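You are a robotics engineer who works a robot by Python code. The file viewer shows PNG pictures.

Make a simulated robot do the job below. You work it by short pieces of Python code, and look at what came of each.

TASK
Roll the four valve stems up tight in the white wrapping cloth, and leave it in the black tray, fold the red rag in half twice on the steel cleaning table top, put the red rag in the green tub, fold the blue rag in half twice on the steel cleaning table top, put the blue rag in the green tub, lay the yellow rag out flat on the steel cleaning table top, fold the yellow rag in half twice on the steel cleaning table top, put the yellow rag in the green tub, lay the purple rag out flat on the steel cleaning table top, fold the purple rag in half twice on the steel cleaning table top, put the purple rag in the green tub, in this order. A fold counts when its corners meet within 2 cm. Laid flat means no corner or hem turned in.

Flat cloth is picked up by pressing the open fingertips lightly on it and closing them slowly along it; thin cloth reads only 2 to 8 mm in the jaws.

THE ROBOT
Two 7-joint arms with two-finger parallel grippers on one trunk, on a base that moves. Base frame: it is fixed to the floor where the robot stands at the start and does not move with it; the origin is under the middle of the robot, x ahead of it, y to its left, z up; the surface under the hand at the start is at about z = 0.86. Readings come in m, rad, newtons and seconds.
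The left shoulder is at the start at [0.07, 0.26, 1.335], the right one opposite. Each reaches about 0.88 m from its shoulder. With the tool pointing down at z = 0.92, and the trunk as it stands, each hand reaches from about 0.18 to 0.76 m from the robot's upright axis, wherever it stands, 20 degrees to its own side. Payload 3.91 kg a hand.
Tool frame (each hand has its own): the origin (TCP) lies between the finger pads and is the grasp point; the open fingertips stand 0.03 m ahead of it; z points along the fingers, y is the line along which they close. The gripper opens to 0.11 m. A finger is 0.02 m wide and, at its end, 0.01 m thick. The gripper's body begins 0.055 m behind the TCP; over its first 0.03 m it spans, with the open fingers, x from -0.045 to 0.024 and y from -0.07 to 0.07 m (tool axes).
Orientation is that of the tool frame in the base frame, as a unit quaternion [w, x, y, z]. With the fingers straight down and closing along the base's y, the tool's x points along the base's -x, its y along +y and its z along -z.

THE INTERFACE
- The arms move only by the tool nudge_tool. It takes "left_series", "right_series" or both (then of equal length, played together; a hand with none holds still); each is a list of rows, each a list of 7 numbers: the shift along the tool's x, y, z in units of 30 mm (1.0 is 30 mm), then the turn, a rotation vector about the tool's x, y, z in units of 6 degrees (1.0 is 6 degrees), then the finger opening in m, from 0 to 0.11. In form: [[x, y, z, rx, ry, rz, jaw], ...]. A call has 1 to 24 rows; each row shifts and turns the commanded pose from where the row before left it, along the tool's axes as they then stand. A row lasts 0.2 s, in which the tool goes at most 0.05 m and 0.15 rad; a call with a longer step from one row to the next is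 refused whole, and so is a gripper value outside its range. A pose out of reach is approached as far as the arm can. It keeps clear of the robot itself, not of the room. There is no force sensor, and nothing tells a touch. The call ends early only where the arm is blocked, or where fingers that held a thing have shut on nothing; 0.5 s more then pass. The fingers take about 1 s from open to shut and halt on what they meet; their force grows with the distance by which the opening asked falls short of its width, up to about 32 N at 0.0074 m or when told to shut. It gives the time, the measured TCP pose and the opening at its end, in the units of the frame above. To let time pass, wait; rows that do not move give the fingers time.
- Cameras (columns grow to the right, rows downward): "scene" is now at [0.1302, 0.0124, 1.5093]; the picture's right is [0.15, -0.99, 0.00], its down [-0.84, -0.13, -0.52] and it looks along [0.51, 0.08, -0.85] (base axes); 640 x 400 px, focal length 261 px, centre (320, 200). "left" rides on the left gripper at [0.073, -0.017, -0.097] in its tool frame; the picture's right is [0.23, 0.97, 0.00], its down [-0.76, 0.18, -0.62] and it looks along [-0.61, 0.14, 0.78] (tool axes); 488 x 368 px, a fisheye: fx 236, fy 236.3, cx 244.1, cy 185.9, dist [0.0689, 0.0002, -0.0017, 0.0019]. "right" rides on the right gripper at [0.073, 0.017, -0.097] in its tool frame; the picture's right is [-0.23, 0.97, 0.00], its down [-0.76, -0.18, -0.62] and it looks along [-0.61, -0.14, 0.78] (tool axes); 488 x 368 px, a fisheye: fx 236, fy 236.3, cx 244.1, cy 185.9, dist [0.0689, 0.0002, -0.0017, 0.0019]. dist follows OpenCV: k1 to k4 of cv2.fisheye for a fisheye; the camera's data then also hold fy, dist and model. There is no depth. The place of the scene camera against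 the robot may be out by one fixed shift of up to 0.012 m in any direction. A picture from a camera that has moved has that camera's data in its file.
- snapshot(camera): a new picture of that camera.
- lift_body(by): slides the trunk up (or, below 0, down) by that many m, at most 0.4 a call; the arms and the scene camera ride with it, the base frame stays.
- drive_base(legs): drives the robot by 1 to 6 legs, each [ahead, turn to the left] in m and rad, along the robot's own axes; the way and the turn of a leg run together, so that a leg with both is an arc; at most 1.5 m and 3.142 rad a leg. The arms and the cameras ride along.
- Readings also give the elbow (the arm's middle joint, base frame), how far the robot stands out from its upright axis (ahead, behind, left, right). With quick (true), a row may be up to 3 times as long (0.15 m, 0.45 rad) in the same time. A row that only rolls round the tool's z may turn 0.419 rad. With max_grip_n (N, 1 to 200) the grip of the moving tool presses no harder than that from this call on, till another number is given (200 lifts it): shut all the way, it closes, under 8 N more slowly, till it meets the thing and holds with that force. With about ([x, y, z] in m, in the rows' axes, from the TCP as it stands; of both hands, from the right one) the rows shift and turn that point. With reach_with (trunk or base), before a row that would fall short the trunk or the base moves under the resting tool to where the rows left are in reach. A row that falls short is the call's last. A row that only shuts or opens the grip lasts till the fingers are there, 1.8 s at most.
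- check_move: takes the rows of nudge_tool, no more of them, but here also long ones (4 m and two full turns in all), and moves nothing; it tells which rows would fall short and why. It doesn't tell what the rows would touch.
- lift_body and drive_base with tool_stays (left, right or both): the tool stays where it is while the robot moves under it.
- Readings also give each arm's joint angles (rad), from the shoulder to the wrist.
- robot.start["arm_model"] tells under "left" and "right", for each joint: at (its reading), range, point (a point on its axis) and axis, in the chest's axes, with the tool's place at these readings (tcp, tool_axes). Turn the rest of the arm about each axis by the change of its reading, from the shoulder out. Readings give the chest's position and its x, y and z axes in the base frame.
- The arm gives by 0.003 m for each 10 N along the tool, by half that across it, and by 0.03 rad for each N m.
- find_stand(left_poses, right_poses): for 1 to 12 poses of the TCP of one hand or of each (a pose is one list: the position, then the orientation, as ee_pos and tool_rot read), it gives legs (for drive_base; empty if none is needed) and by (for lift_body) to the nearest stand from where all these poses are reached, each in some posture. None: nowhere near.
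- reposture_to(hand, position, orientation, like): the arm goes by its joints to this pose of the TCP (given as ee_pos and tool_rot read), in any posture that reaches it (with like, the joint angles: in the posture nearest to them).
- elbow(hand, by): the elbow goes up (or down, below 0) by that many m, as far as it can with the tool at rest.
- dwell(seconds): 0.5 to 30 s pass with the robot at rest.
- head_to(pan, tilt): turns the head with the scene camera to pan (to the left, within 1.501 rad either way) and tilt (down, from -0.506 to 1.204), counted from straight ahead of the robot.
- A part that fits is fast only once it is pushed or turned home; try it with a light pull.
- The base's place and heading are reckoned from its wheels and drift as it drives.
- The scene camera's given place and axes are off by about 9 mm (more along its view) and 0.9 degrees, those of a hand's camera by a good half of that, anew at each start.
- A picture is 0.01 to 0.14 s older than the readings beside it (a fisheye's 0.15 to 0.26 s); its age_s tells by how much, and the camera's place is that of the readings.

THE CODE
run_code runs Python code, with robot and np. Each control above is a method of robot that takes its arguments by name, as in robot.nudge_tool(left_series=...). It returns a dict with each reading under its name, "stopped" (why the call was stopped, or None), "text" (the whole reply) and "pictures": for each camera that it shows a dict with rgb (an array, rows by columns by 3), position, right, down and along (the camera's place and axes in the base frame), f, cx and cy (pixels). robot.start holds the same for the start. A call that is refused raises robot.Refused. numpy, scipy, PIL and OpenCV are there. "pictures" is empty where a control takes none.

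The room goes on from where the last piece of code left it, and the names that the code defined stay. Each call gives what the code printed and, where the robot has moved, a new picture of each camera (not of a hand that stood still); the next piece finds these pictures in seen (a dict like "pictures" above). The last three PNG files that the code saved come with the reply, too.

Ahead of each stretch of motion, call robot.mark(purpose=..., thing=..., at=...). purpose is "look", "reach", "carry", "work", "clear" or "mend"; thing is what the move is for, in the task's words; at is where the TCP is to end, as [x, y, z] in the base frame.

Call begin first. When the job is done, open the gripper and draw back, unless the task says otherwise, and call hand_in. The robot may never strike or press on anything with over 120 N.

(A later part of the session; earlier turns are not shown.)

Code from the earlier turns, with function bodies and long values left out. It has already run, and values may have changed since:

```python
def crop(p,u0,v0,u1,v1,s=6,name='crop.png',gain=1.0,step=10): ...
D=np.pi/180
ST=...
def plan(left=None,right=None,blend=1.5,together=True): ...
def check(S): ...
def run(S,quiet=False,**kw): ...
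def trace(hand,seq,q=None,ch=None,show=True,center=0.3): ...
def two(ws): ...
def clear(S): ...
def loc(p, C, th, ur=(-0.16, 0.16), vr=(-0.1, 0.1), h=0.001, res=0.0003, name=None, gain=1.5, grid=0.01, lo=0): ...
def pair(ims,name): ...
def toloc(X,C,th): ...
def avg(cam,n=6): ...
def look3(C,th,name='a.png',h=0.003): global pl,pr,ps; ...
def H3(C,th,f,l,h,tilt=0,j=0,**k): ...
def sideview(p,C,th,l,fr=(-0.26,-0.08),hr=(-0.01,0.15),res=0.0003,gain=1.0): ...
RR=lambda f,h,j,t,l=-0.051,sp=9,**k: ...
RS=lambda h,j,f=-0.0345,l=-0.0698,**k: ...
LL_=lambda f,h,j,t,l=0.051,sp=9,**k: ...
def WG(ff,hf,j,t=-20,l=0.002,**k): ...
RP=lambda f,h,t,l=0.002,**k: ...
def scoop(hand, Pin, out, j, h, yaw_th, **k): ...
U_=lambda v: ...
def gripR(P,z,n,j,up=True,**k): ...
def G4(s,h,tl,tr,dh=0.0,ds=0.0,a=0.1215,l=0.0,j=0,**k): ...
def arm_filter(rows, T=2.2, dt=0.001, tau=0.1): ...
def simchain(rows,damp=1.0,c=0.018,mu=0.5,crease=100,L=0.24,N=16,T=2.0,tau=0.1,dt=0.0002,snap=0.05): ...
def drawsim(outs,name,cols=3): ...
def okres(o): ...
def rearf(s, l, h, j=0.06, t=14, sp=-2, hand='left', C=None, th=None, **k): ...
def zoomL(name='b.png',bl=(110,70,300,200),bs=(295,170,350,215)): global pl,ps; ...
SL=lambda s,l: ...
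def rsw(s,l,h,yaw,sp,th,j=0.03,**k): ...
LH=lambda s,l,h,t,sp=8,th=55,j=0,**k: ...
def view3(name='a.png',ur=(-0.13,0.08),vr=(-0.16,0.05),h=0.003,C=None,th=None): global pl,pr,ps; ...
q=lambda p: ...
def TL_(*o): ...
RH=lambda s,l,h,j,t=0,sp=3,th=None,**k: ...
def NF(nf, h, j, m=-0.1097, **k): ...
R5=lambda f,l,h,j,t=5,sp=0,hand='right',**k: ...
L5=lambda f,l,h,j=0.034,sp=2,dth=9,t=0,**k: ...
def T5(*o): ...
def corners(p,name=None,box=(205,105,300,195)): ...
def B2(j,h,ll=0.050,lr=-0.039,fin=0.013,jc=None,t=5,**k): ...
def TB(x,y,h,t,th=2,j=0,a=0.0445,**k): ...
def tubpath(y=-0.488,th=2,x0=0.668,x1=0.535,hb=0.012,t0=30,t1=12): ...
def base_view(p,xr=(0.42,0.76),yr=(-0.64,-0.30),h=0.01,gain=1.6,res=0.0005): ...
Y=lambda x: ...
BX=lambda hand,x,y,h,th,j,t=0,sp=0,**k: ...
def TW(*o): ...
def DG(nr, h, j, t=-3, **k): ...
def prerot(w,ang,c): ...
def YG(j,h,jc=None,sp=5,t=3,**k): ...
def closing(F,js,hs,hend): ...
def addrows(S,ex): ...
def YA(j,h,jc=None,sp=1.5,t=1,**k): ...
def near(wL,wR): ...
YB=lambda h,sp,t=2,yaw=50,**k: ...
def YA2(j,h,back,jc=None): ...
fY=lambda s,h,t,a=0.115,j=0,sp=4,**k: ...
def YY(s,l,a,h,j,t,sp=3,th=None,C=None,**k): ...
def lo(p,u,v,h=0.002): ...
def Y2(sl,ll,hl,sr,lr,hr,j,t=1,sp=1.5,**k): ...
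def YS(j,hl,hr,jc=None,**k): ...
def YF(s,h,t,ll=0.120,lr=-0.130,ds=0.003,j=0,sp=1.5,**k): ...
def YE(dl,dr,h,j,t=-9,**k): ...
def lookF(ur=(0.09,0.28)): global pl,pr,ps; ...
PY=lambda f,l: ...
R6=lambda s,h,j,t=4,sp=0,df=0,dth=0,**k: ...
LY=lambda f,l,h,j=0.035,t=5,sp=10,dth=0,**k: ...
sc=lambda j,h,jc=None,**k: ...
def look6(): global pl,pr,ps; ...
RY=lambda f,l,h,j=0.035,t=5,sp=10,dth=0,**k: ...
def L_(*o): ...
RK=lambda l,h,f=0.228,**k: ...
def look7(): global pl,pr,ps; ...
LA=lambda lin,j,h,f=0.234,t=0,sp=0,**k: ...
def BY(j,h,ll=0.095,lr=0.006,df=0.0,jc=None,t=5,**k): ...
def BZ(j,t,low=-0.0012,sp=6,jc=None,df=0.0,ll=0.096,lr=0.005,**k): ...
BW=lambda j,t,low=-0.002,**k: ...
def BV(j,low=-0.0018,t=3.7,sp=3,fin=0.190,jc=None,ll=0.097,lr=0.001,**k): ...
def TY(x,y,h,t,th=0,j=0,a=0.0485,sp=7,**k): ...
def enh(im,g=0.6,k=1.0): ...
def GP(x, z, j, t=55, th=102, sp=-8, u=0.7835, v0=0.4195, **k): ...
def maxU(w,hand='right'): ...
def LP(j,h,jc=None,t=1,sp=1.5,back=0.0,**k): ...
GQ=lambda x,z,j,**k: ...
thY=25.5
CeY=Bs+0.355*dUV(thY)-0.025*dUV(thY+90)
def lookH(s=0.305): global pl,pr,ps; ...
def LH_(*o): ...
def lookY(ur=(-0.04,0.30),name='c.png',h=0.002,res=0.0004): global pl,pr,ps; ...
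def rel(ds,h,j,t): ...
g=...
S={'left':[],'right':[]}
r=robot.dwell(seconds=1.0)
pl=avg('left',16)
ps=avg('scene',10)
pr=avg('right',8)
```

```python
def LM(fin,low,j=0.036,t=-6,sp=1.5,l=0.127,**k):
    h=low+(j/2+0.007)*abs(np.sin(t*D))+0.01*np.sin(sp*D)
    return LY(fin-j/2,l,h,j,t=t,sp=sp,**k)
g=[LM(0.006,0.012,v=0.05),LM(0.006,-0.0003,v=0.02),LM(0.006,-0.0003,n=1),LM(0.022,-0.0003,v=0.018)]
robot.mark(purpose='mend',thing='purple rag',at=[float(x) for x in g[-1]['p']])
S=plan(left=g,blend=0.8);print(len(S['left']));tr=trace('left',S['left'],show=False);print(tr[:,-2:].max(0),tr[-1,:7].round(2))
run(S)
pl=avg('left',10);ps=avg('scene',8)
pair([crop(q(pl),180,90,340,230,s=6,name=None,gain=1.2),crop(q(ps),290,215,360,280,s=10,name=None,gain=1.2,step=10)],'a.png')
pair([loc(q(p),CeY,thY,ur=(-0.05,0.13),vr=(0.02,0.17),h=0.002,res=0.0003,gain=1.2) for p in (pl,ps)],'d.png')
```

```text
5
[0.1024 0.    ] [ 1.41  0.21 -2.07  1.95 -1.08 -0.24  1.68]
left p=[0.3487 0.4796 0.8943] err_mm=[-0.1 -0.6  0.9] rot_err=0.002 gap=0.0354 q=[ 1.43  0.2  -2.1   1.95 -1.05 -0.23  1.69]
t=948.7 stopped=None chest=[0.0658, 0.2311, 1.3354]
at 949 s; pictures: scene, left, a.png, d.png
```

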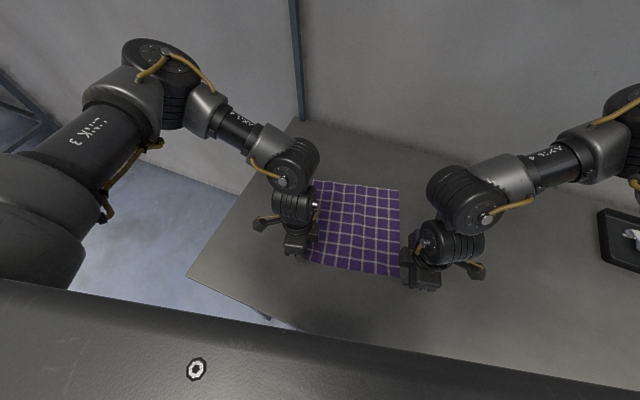

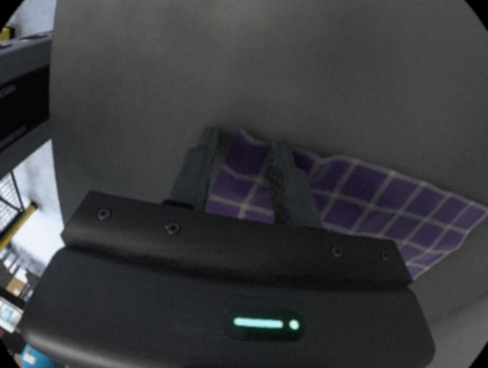

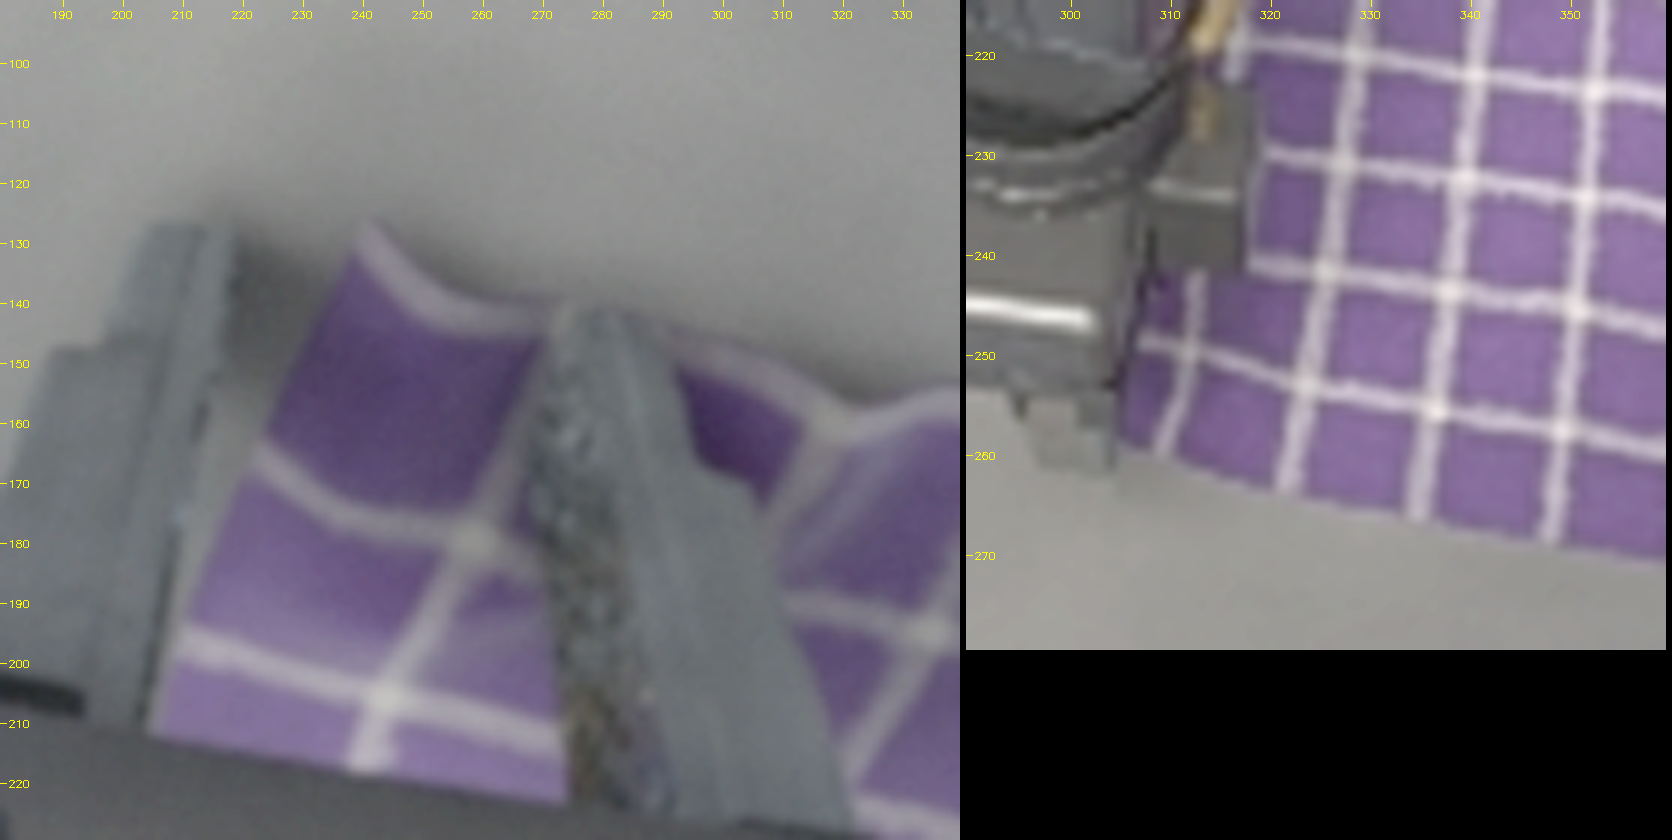

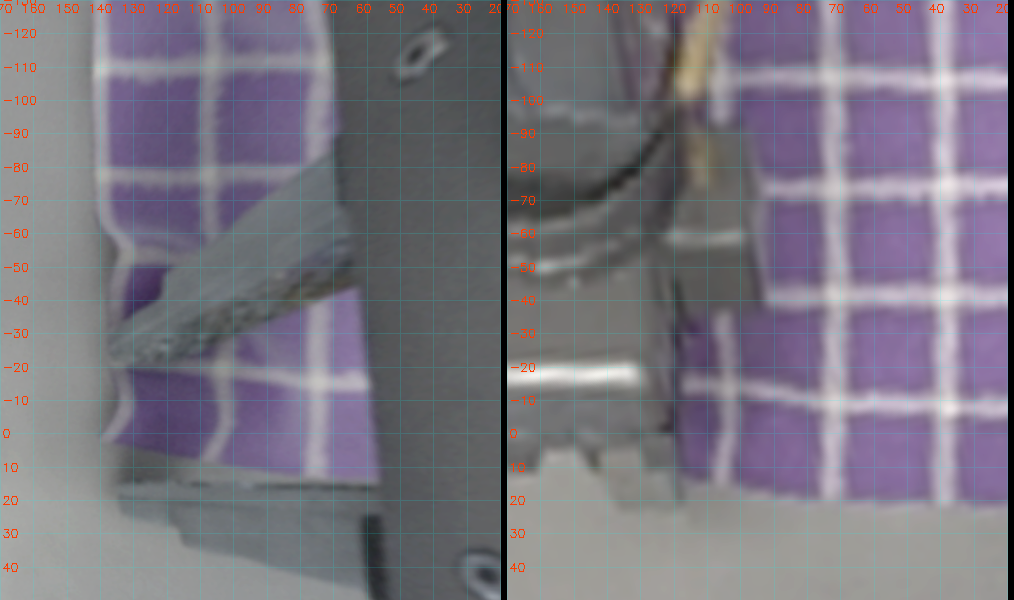

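```python
g=[LM(0.021,0.008,v=0.03),LM(0.014,0.016,v=0.04),LM(0.002,0.018,v=0.04)]
robot.mark(purpose='mend',thing='purple rag',at=[float(x) for x in LM(-0.008,-0.0003)['p']])
S=plan(left=g,blend=0.8);print(len(S['left']))
run(S)
pl=avg('left',10);ps=avg('scene',8)
pair([crop(q(pl),190,90,350,230,s=6,name=None,gain=1.2),crop(q(ps),290,215,360,280,s=10,name=None,gain=1.2,step=10)],'a.png')
pair([loc(q(p),CeY,thY,ur=(-0.05,0.13),vr=(0.02,0.17),h=0.002,res=0.0003,gain=1.2) for p in (pl,ps)],'d.png')
```

```text
2
left p=[0.3306 0.4718 0.9117] err_mm=[-0.2  0.2 -0. ] rot_err=0.004 gap=0.0357 q=[ 1.47  0.2  -2.11  2.06 -1.06 -0.25  1.79]
t=949.6 stopped=None chest=[0.0659, 0.2311, 1.3354]
at 950 s; pictures: scene, left, a.png, d.png
```

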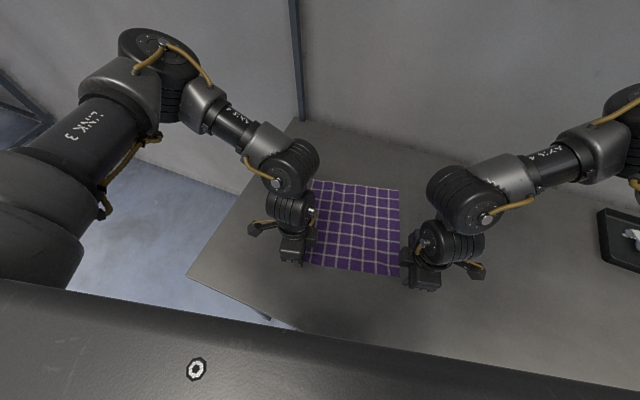

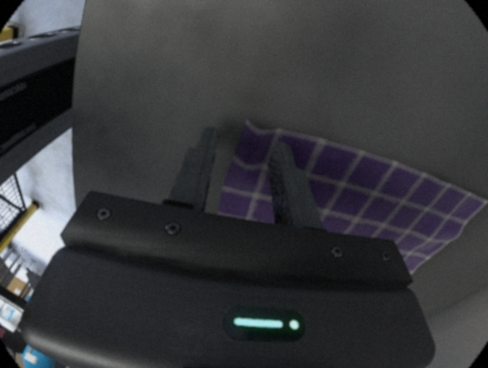

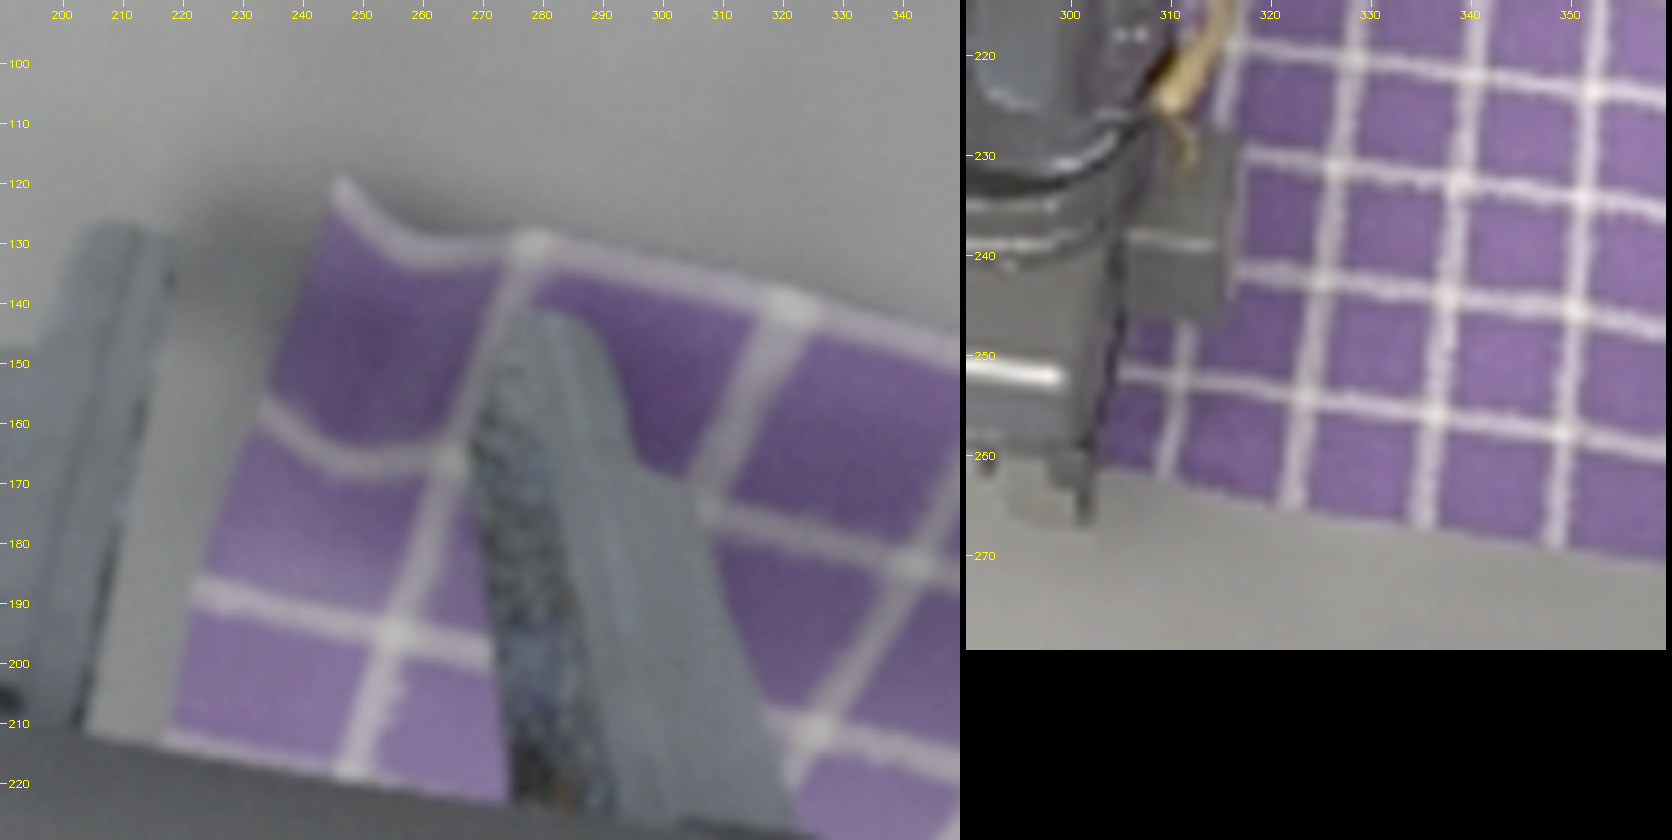

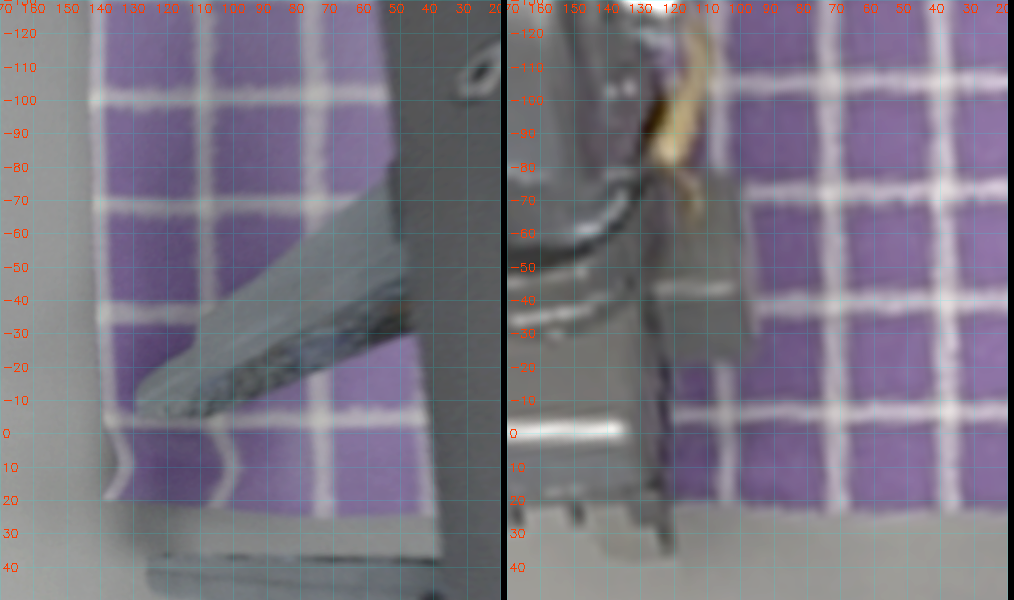

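```python
def RM(fin,low,j=0.036,t=-6,sp=1.5,l=-0.105,**k):
    h=low+(j/2+0.007)*abs(np.sin(t*D))+0.01*np.sin(sp*D)
    return RY(fin-j/2,l,h,j,t=t,sp=sp,**k)
g=[(LM(-0.013,0.016,l=0.123,v=0.04),RM(-0.014,0.016,l=-0.104,v=0.05)),
   (LM(-0.015,0.006,l=0.123,v=0.02),RM(-0.015,0.006,l=-0.104,v=0.02)),
   (LM(-0.017,0.0,l=0.123,v=0.015),RM(-0.016,0.0,l=-0.105,v=0.015)),
   (LM(-0.019,0.0,l=0.1235,n=1),RM(-0.0175,0.0,l=-0.1075,n=1)),
   (LM(-0.019,0.008,l=0.1235,v=0.02),RM(-0.0175,0.008,l=-0.108,v=0.02)),
   (LM(-0.008,0.028,l=0.128,t=-2,v=0.05),RM(-0.006,0.028,l=-0.116,t=-2,v=0.05))]
robot.mark(purpose='work',thing='purple rag',at=[float(x) for x in g[3][0]['p']])
S=plan(**two(g),blend=0.6);print(len(S['left']),clear(S).min())
for h in S: 
    print(np.round([toloc(p+0.03*R[:,2],CeY,thY)*1000 for p,R,j in S[h]],1).tolist())
```

```text
5 0.136
[[-25.0, 124.6, 19.7], [-32.9, 123.0, 9.9], [-35.8, 123.2, 2.9], [-36.5, 123.7, 9.0], [-26.0, 128.0, 29.1]]
[[-28.0, -113.3, 27.2], [-32.9, -104.1, 9.9], [-34.6, -106.0, 2.9], [-34.9, -108.2, 9.0], [-24.0, -116.0, 29.1]]
at 950 s; pictures: none, as the robot has not moved
```

```python
g=[(LM(-0.005,0.018,l=0.125),RM(-0.009,0.028,l=-0.116,t=-2)),
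   (LM(-0.013,0.015,l=0.123),RM(-0.014,0.015,l=-0.105)),
   (LM(-0.015,0.007,l=0.123),RM(-0.015,0.007,l=-0.104)),
   (LM(-0.0165,0.002,l=0.123),RM(-0.0155,0.002,l=-0.1045)),
   (LM(-0.0175,0.0,l=0.123),RM(-0.016,0.0,l=-0.1055)),
   (LM(-0.019,0.0,l=0.1235),RM(-0.0175,0.0,l=-0.1075)),
   (LM(-0.019,0.0,l=0.1235),RM(-0.0175,0.0,l=-0.1075)),
   (LM(-0.019,0.006,l=0.1235),RM(-0.0175,0.006,l=-0.108)),
   (LM(-0.014,0.018,l=0.126,t=-4),RM(-0.012,0.018,l=-0.112,t=-4)),
   (LM(-0.002,0.028,l=0.129,t=-1),RM(0.000,0.028,l=-0.117,t=-1))]
S={'left':[],'right':[]};addrows(S,g);run(S)
r=robot.dwell(seconds=1.0);ST['rd']=r
lookY(ur=(-0.06,0.27),res=0.0004)
pair([crop(q(pl),180,90,480,260,s=2.7,name=None,step=20),crop(q(pr),20,90,320,260,s=2.7,name=None,step=20)],'a.png')
crop(q(ps),290,170,420,290,s=8,name='b.png',step=10);
```

```text
left p=[0.324  0.4705 0.9198] err_mm=[ 0.1 -0.   0.1] rot_err=0.006 gap=0.0357 q=[ 1.48  0.17 -2.11  2.14 -1.1  -0.36  1.9 ]
right p=[0.4323 0.2486 0.9197] err_mm=[-0.   0.7  0. ] rot_err=0.004 gap=0.0364 q=[ 1.45  0.3  -2.09  2.19 -1.14 -0.4   1.83]
t=952.1 stopped=None chest=[0.066, 0.2315, 1.335]
at 953 s; pictures: scene, right, left, c.png, a.png, b.png
```

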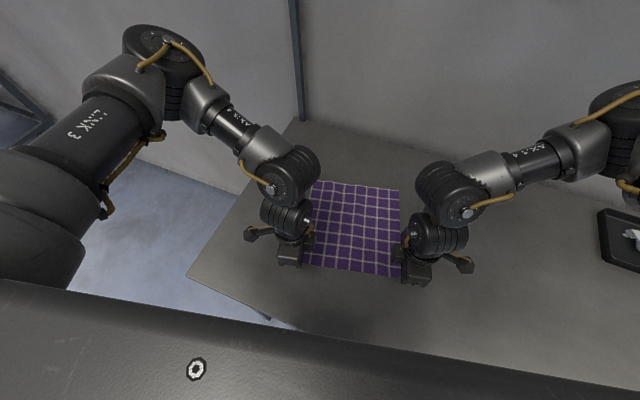

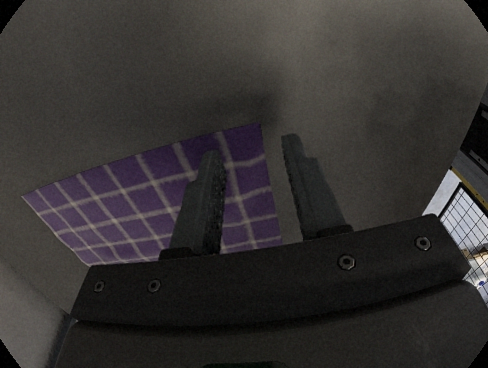

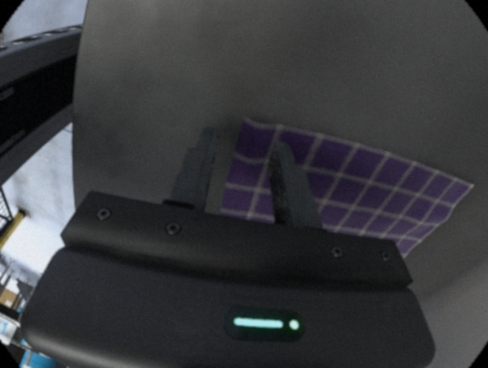

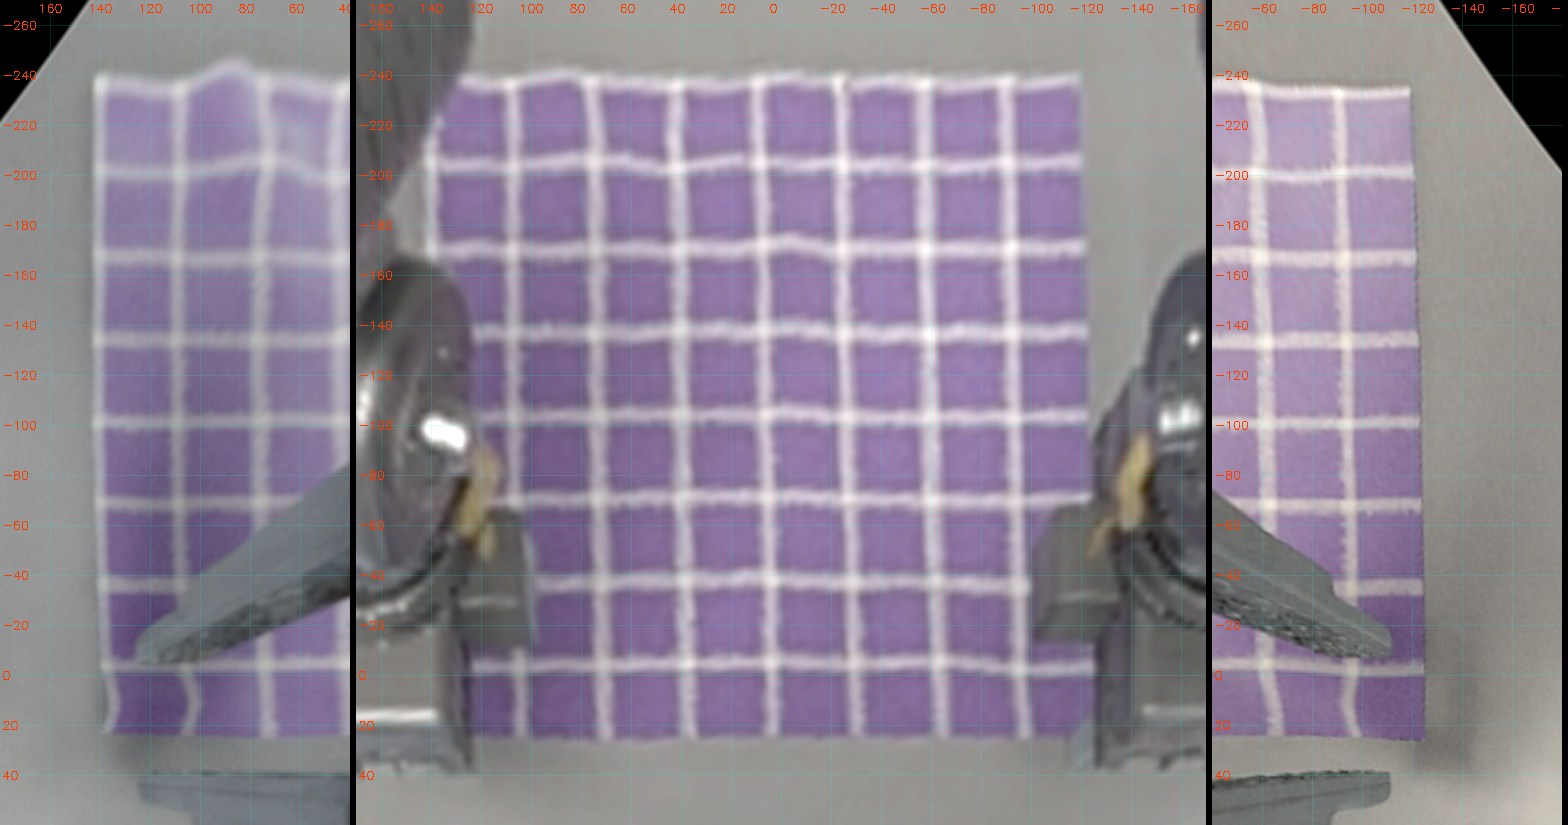

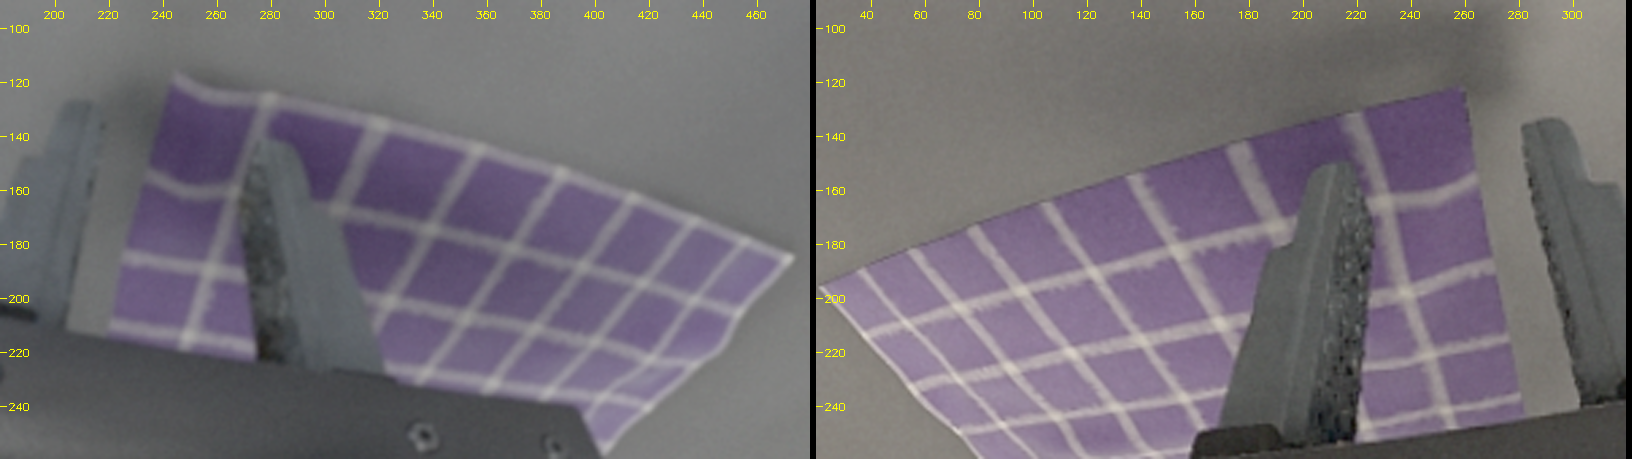

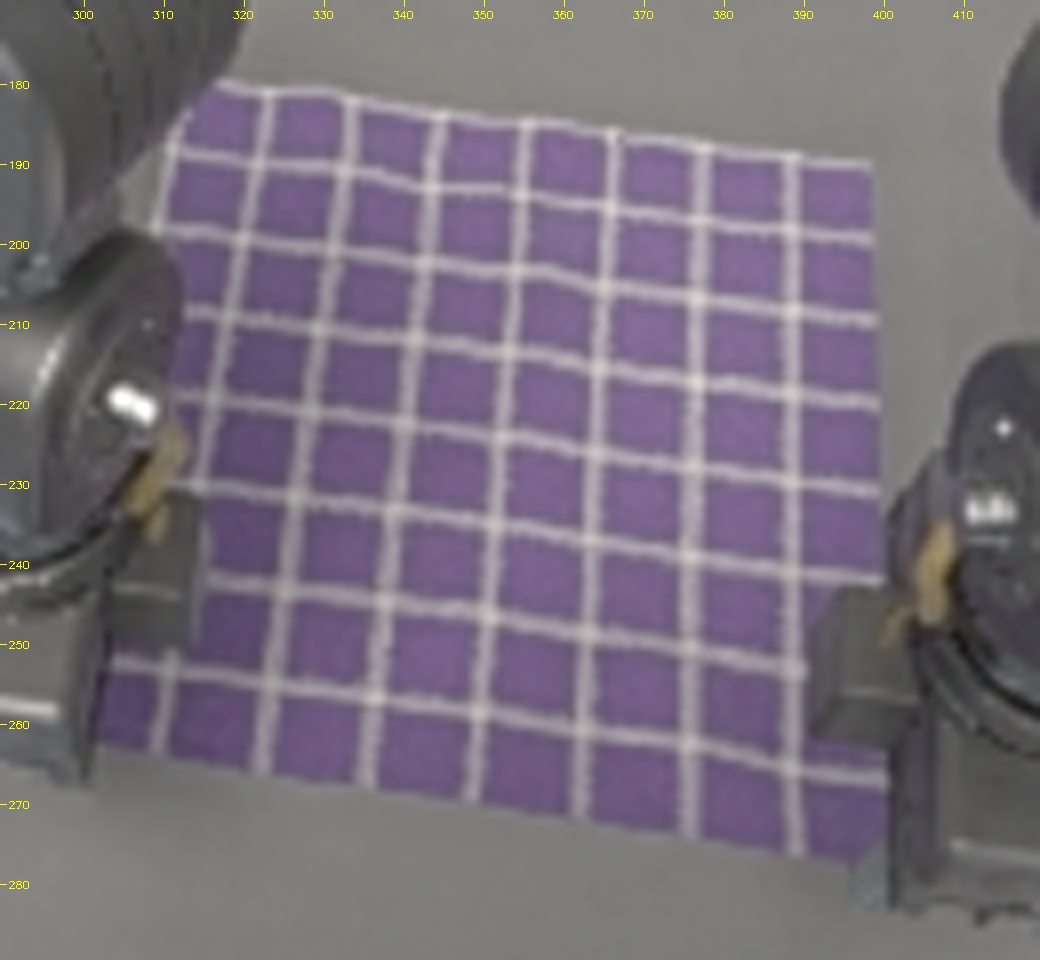

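```python
import linecache
kk=[k for k in linecache.cache if k.startswith('<')]
print(len(kk),kk[-3:])
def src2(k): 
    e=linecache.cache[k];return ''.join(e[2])
idx=[i for i,k in enumerate(kk) if 'def YS' in src2(k)];print(idx)
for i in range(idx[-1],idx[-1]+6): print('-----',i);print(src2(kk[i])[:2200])
```

```text
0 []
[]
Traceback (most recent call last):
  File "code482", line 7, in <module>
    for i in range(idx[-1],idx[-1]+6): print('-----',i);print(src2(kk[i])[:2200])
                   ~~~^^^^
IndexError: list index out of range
at 953 s; pictures: none, as the robot has not moved
```

```python
fL,fR,lL,lR=0.006,0.0035,0.1315,-0.1175
def YF(s,h,t,u=1.0,j=0,sp=1.5,**k): return Y2(s,0.1315+0.004*u,h,s-0.0025,-0.1175+0.0052*u,h,j,t=t,sp=sp,**k)
path=[YF(0.009,0.015,2,u=0,v=0.012),YF(0.043,0.063,2,u=0.2,v=0.025),YF(0.086,0.099,0,u=0.4,v=0.025),YF(0.112,0.105,-2,u=0.55,v=0.022),YF(0.139,0.090,-4,u=0.7,v=0.022),YF(0.172,0.061,-6,u=0.9,v=0.022),YF(0.197,0.029,-8,v=0.018)]
ws=[YS(0.036,0.012,0.012,v=0.012),YS(0.036,-0.0010,-0.0008,v=0.007)]
S=plan(**two(ws));print(len(S['left']),check(S))
S2=plan(**two(ws+path+[YF(0.212,0.007,-9),YF(0.23,0.012,-7)]));print(check(S2))
for h in S2:
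    t_=trace(h,S2[h],show=False);print(h,t_[:,:7].min(0).round(2),t_[:,:7].max(0).round(2),t_[:,7:].max(0).round(3))
robot.mark(purpose='reach',thing='purple rag',at=[float(x) for x in ws[-1][0]['p']])
run(S)
pl=avg('left',4);pr=avg('right',4)
pair([loc(q(pl),CeY,thY,ur=(-0.05,0.04),vr=(0.09,0.16),h=0.001,res=0.00015,gain=1.1),loc(q(pr),CeY,thY,ur=(-0.05,0.04),vr=(-0.15,-0.08),h=0.001,res=0.00015,gain=1.1)],'a.png')
```

```text
5 every row is in reach
every row is in reach
left [ 1.41  0.02 -2.13  0.91 -1.11 -0.44  0.97] [ 1.69  0.24 -2.05  2.14 -1.08  0.33  1.9 ] [0.189 0.   ]
right [ 1.4   0.1  -2.14  0.99 -1.11 -0.48  0.96] [ 1.69  0.33 -2.06  2.19 -1.08  0.29  1.83] [0.18 0.  ]
left p=[0.3298 0.4754 0.8913] err_mm=[ 0.7 -0.4  1.3] rot_err=0.004 gap=0.0354 q=[ 1.42  0.17 -2.14  2.07 -1.08 -0.43  1.84]
right p=[0.4345 0.2491 0.8912] err_mm=[-0.2  0.6  1. ] rot_err=0.002 gap=0.0364 q=[ 1.38  0.3  -2.11  2.13 -1.12 -0.48  1.76]
t=954.4 stopped=None chest=[0.0652, 0.231, 1.3352]
at 954 s; pictures: scene, right, left, a.png
```

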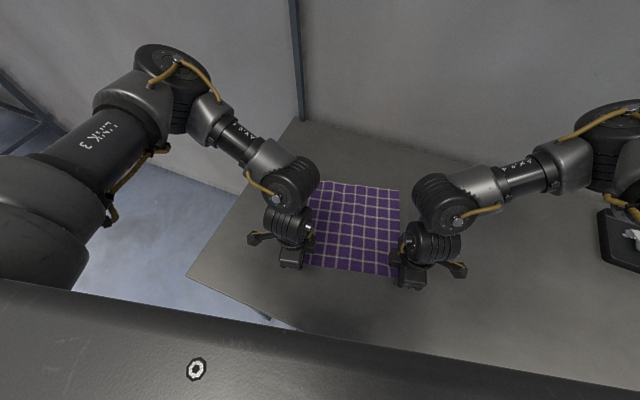

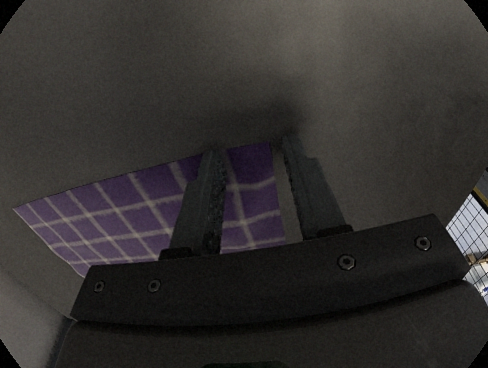

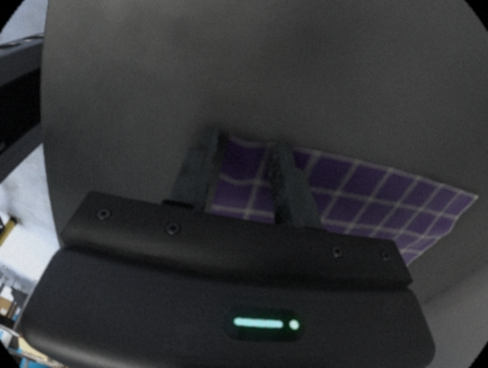

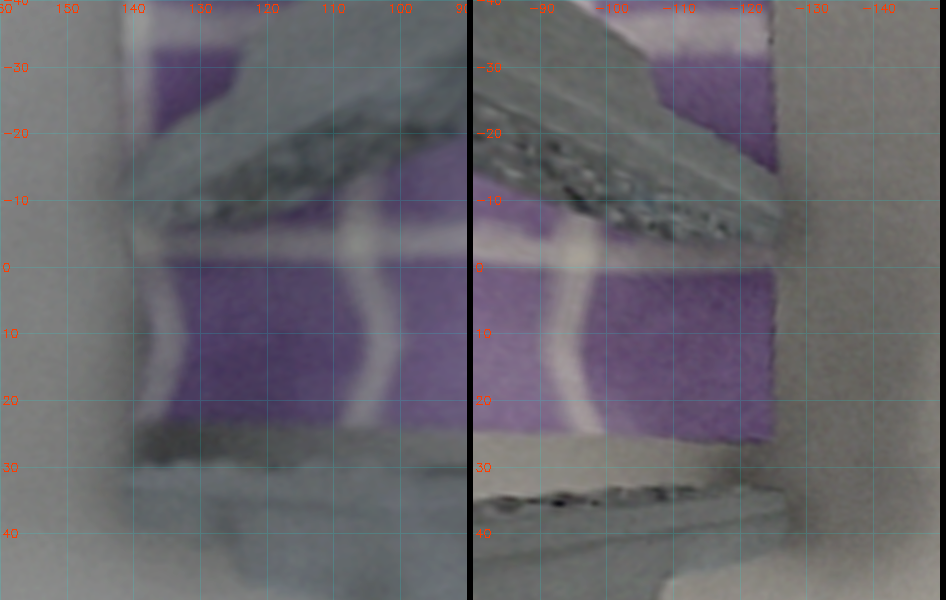

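```python
S={'left':[],'right':[]}
addrows(S,[YS(j,-0.0010,-0.0008) for j in (0.030,0.024,0.018,0.012)]+[YS(0.007,-0.0006,-0.0005),YS(0.004,-0.0002,-0.0002,jc=0),YS(0.004,0.0002,0.0002,jc=0),YS(0.004,0.0004,0.0004,jc=0)])
robot.mark(purpose='work',thing='purple rag',at=[float(x) for x in S['left'][-1][0]])
run(S)
pl=avg('left',4);pr=avg('right',4)
pair([crop(q(pl),200,100,320,200,s=7,name=None),crop(q(pr),180,105,300,205,s=7,name=None)],'a.png')
```

```text
left p=[0.3434 0.4826 0.8916] err_mm=[-0.2 -0.1  0.2] rot_err=0.003 gap=0.0024 q=[ 1.43  0.19 -2.13  2.04 -1.07 -0.41  1.78]
right p=[0.4487 0.2551 0.8918] err_mm=[-0.5 -0.3  0.4] rot_err=0.004 gap=0.0017 q=[ 1.39  0.32 -2.09  2.09 -1.11 -0.45  1.71]
t=956.3 stopped=None chest=[0.0657, 0.2313, 1.3349]
at 956 s; pictures: scene, right, left, a.png
```

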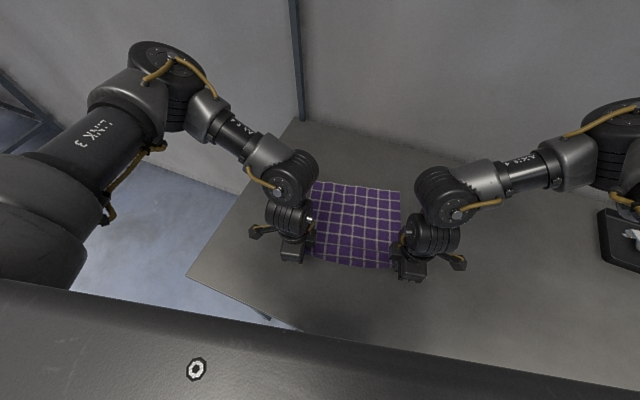

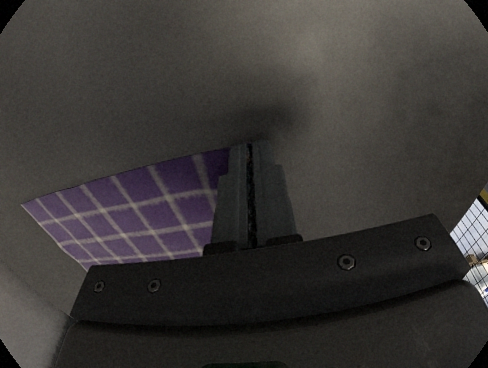

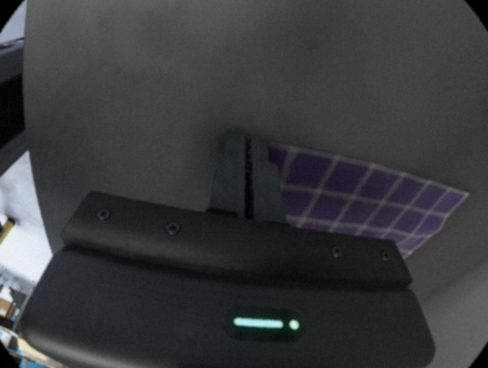

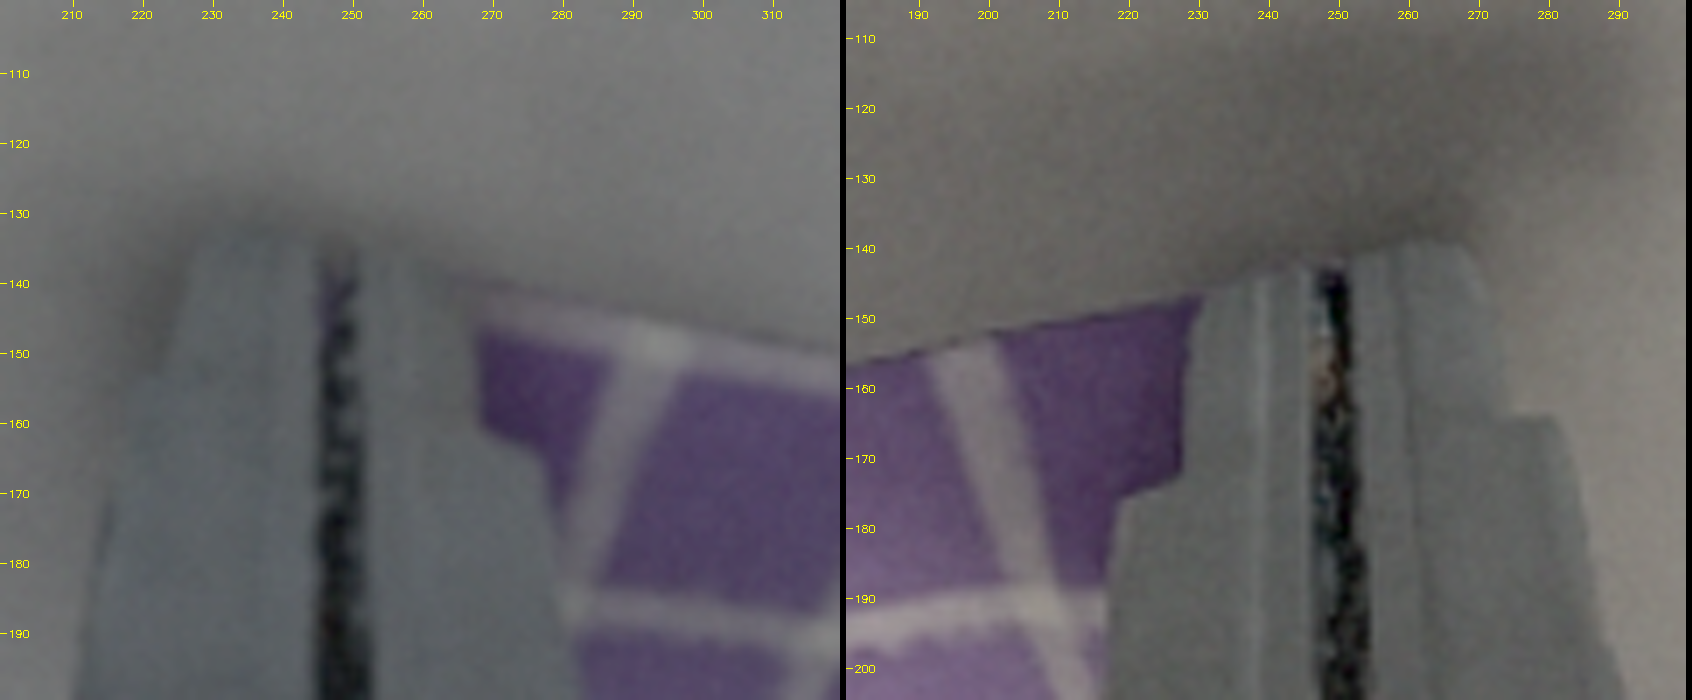

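```python
lookY(ur=(-0.05,0.26),res=0.0004)
crop(q(ps),290,215,420,290,s=10,name='b.png',step=10);
```

```text
at 956 s; pictures: c.png, b.png
```

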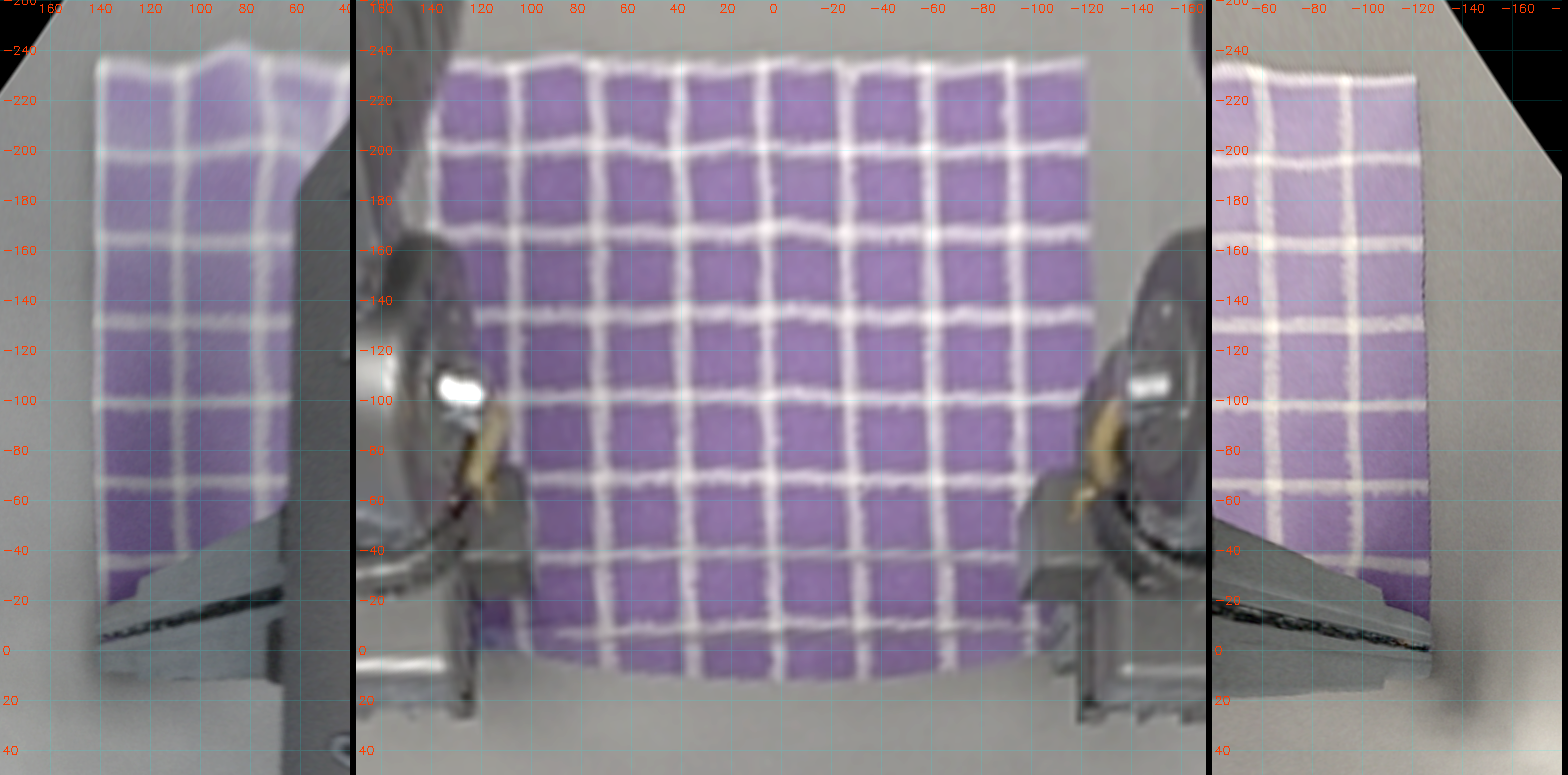

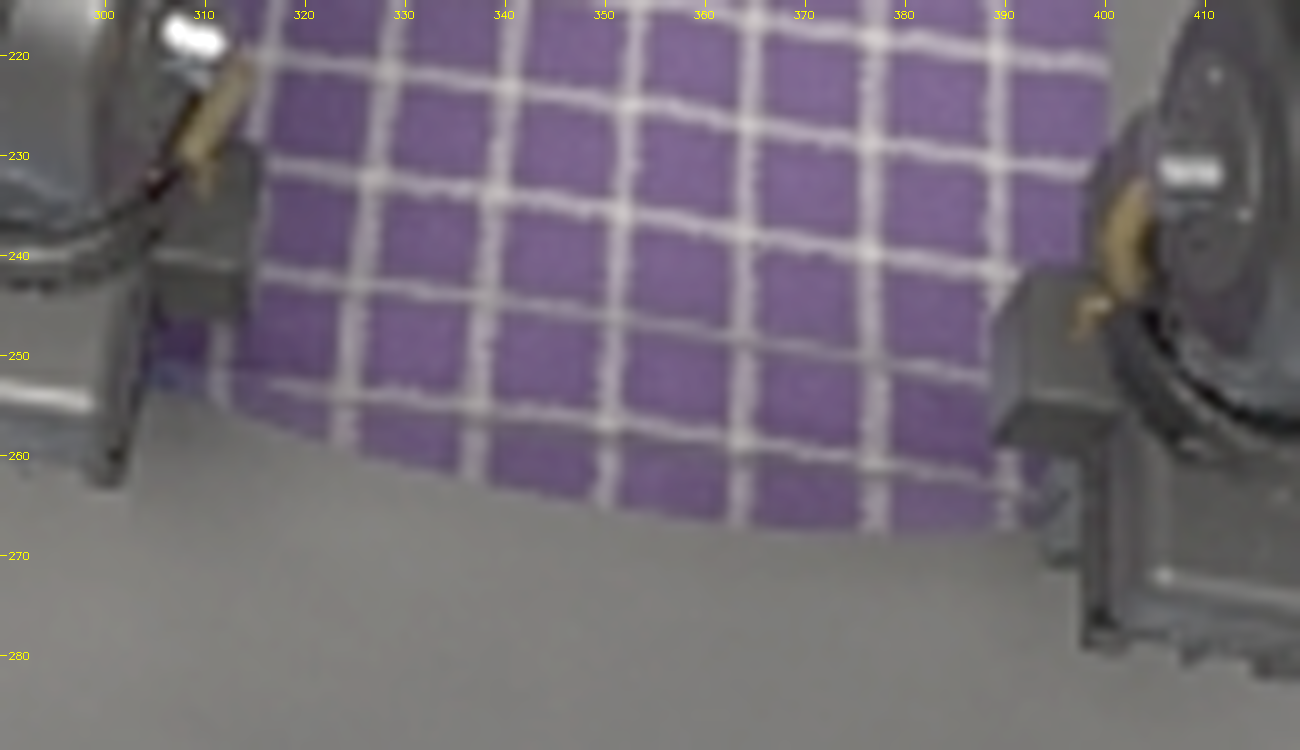

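```python
def YF(s,h,t,u=1.0,j=0,sp=1.5,**k): return Y2(s,0.1315+0.003*u,h,s-0.0025-0.002*u,-0.1175+0.004*u,h,j,t=t,sp=sp,**k)
path=[YF(0.009,0.015,2,u=0,v=0.010),YF(0.043,0.063,2,u=0.2,v=0.02),YF(0.085,0.098,0,u=0.4,v=0.022),YF(0.111,0.104,-2,u=0.55,v=0.022),YF(0.138,0.089,-4,u=0.7,v=0.022),YF(0.171,0.060,-6,u=0.9,v=0.022),YF(0.195,0.029,-8,v=0.018)]
robot.mark(purpose='work',thing='purple rag',at=[float(x) for x in YF(0.21,0.0075,-9)[0]['p']])
S=plan(**two(path[:3]));print(len(S['left']));run(S)
ps=avg('scene',4);pl=avg('left',3);pr=avg('right',3)
pair([crop(q(pl),150,40,400,260,s=3.2,name=None,step=20),crop(q(pr),90,40,340,260,s=3.2,name=None,step=20)],'a.png')
crop(q(ps),280,150,430,270,s=7,name='b.png',step=10);
```

```text
9
left p=[0.417  0.5191 0.9885] err_mm=[ 0.4  0.3 -0.5] rot_err=0.002 gap=0.0024 q=[ 1.65  0.25 -2.03  1.94 -1.1  -0.08  1.66]
right p=[0.5213 0.2918 0.989 ] err_mm=[-0.1  0.2  0. ] rot_err=0.003 gap=0.0017 q=[ 1.63  0.35 -1.99  2.   -1.16 -0.12  1.61]
t=958.5 stopped=None chest=[0.0659, 0.2313, 1.3394]
at 959 s; pictures: scene, right, left, a.png, b.png
```

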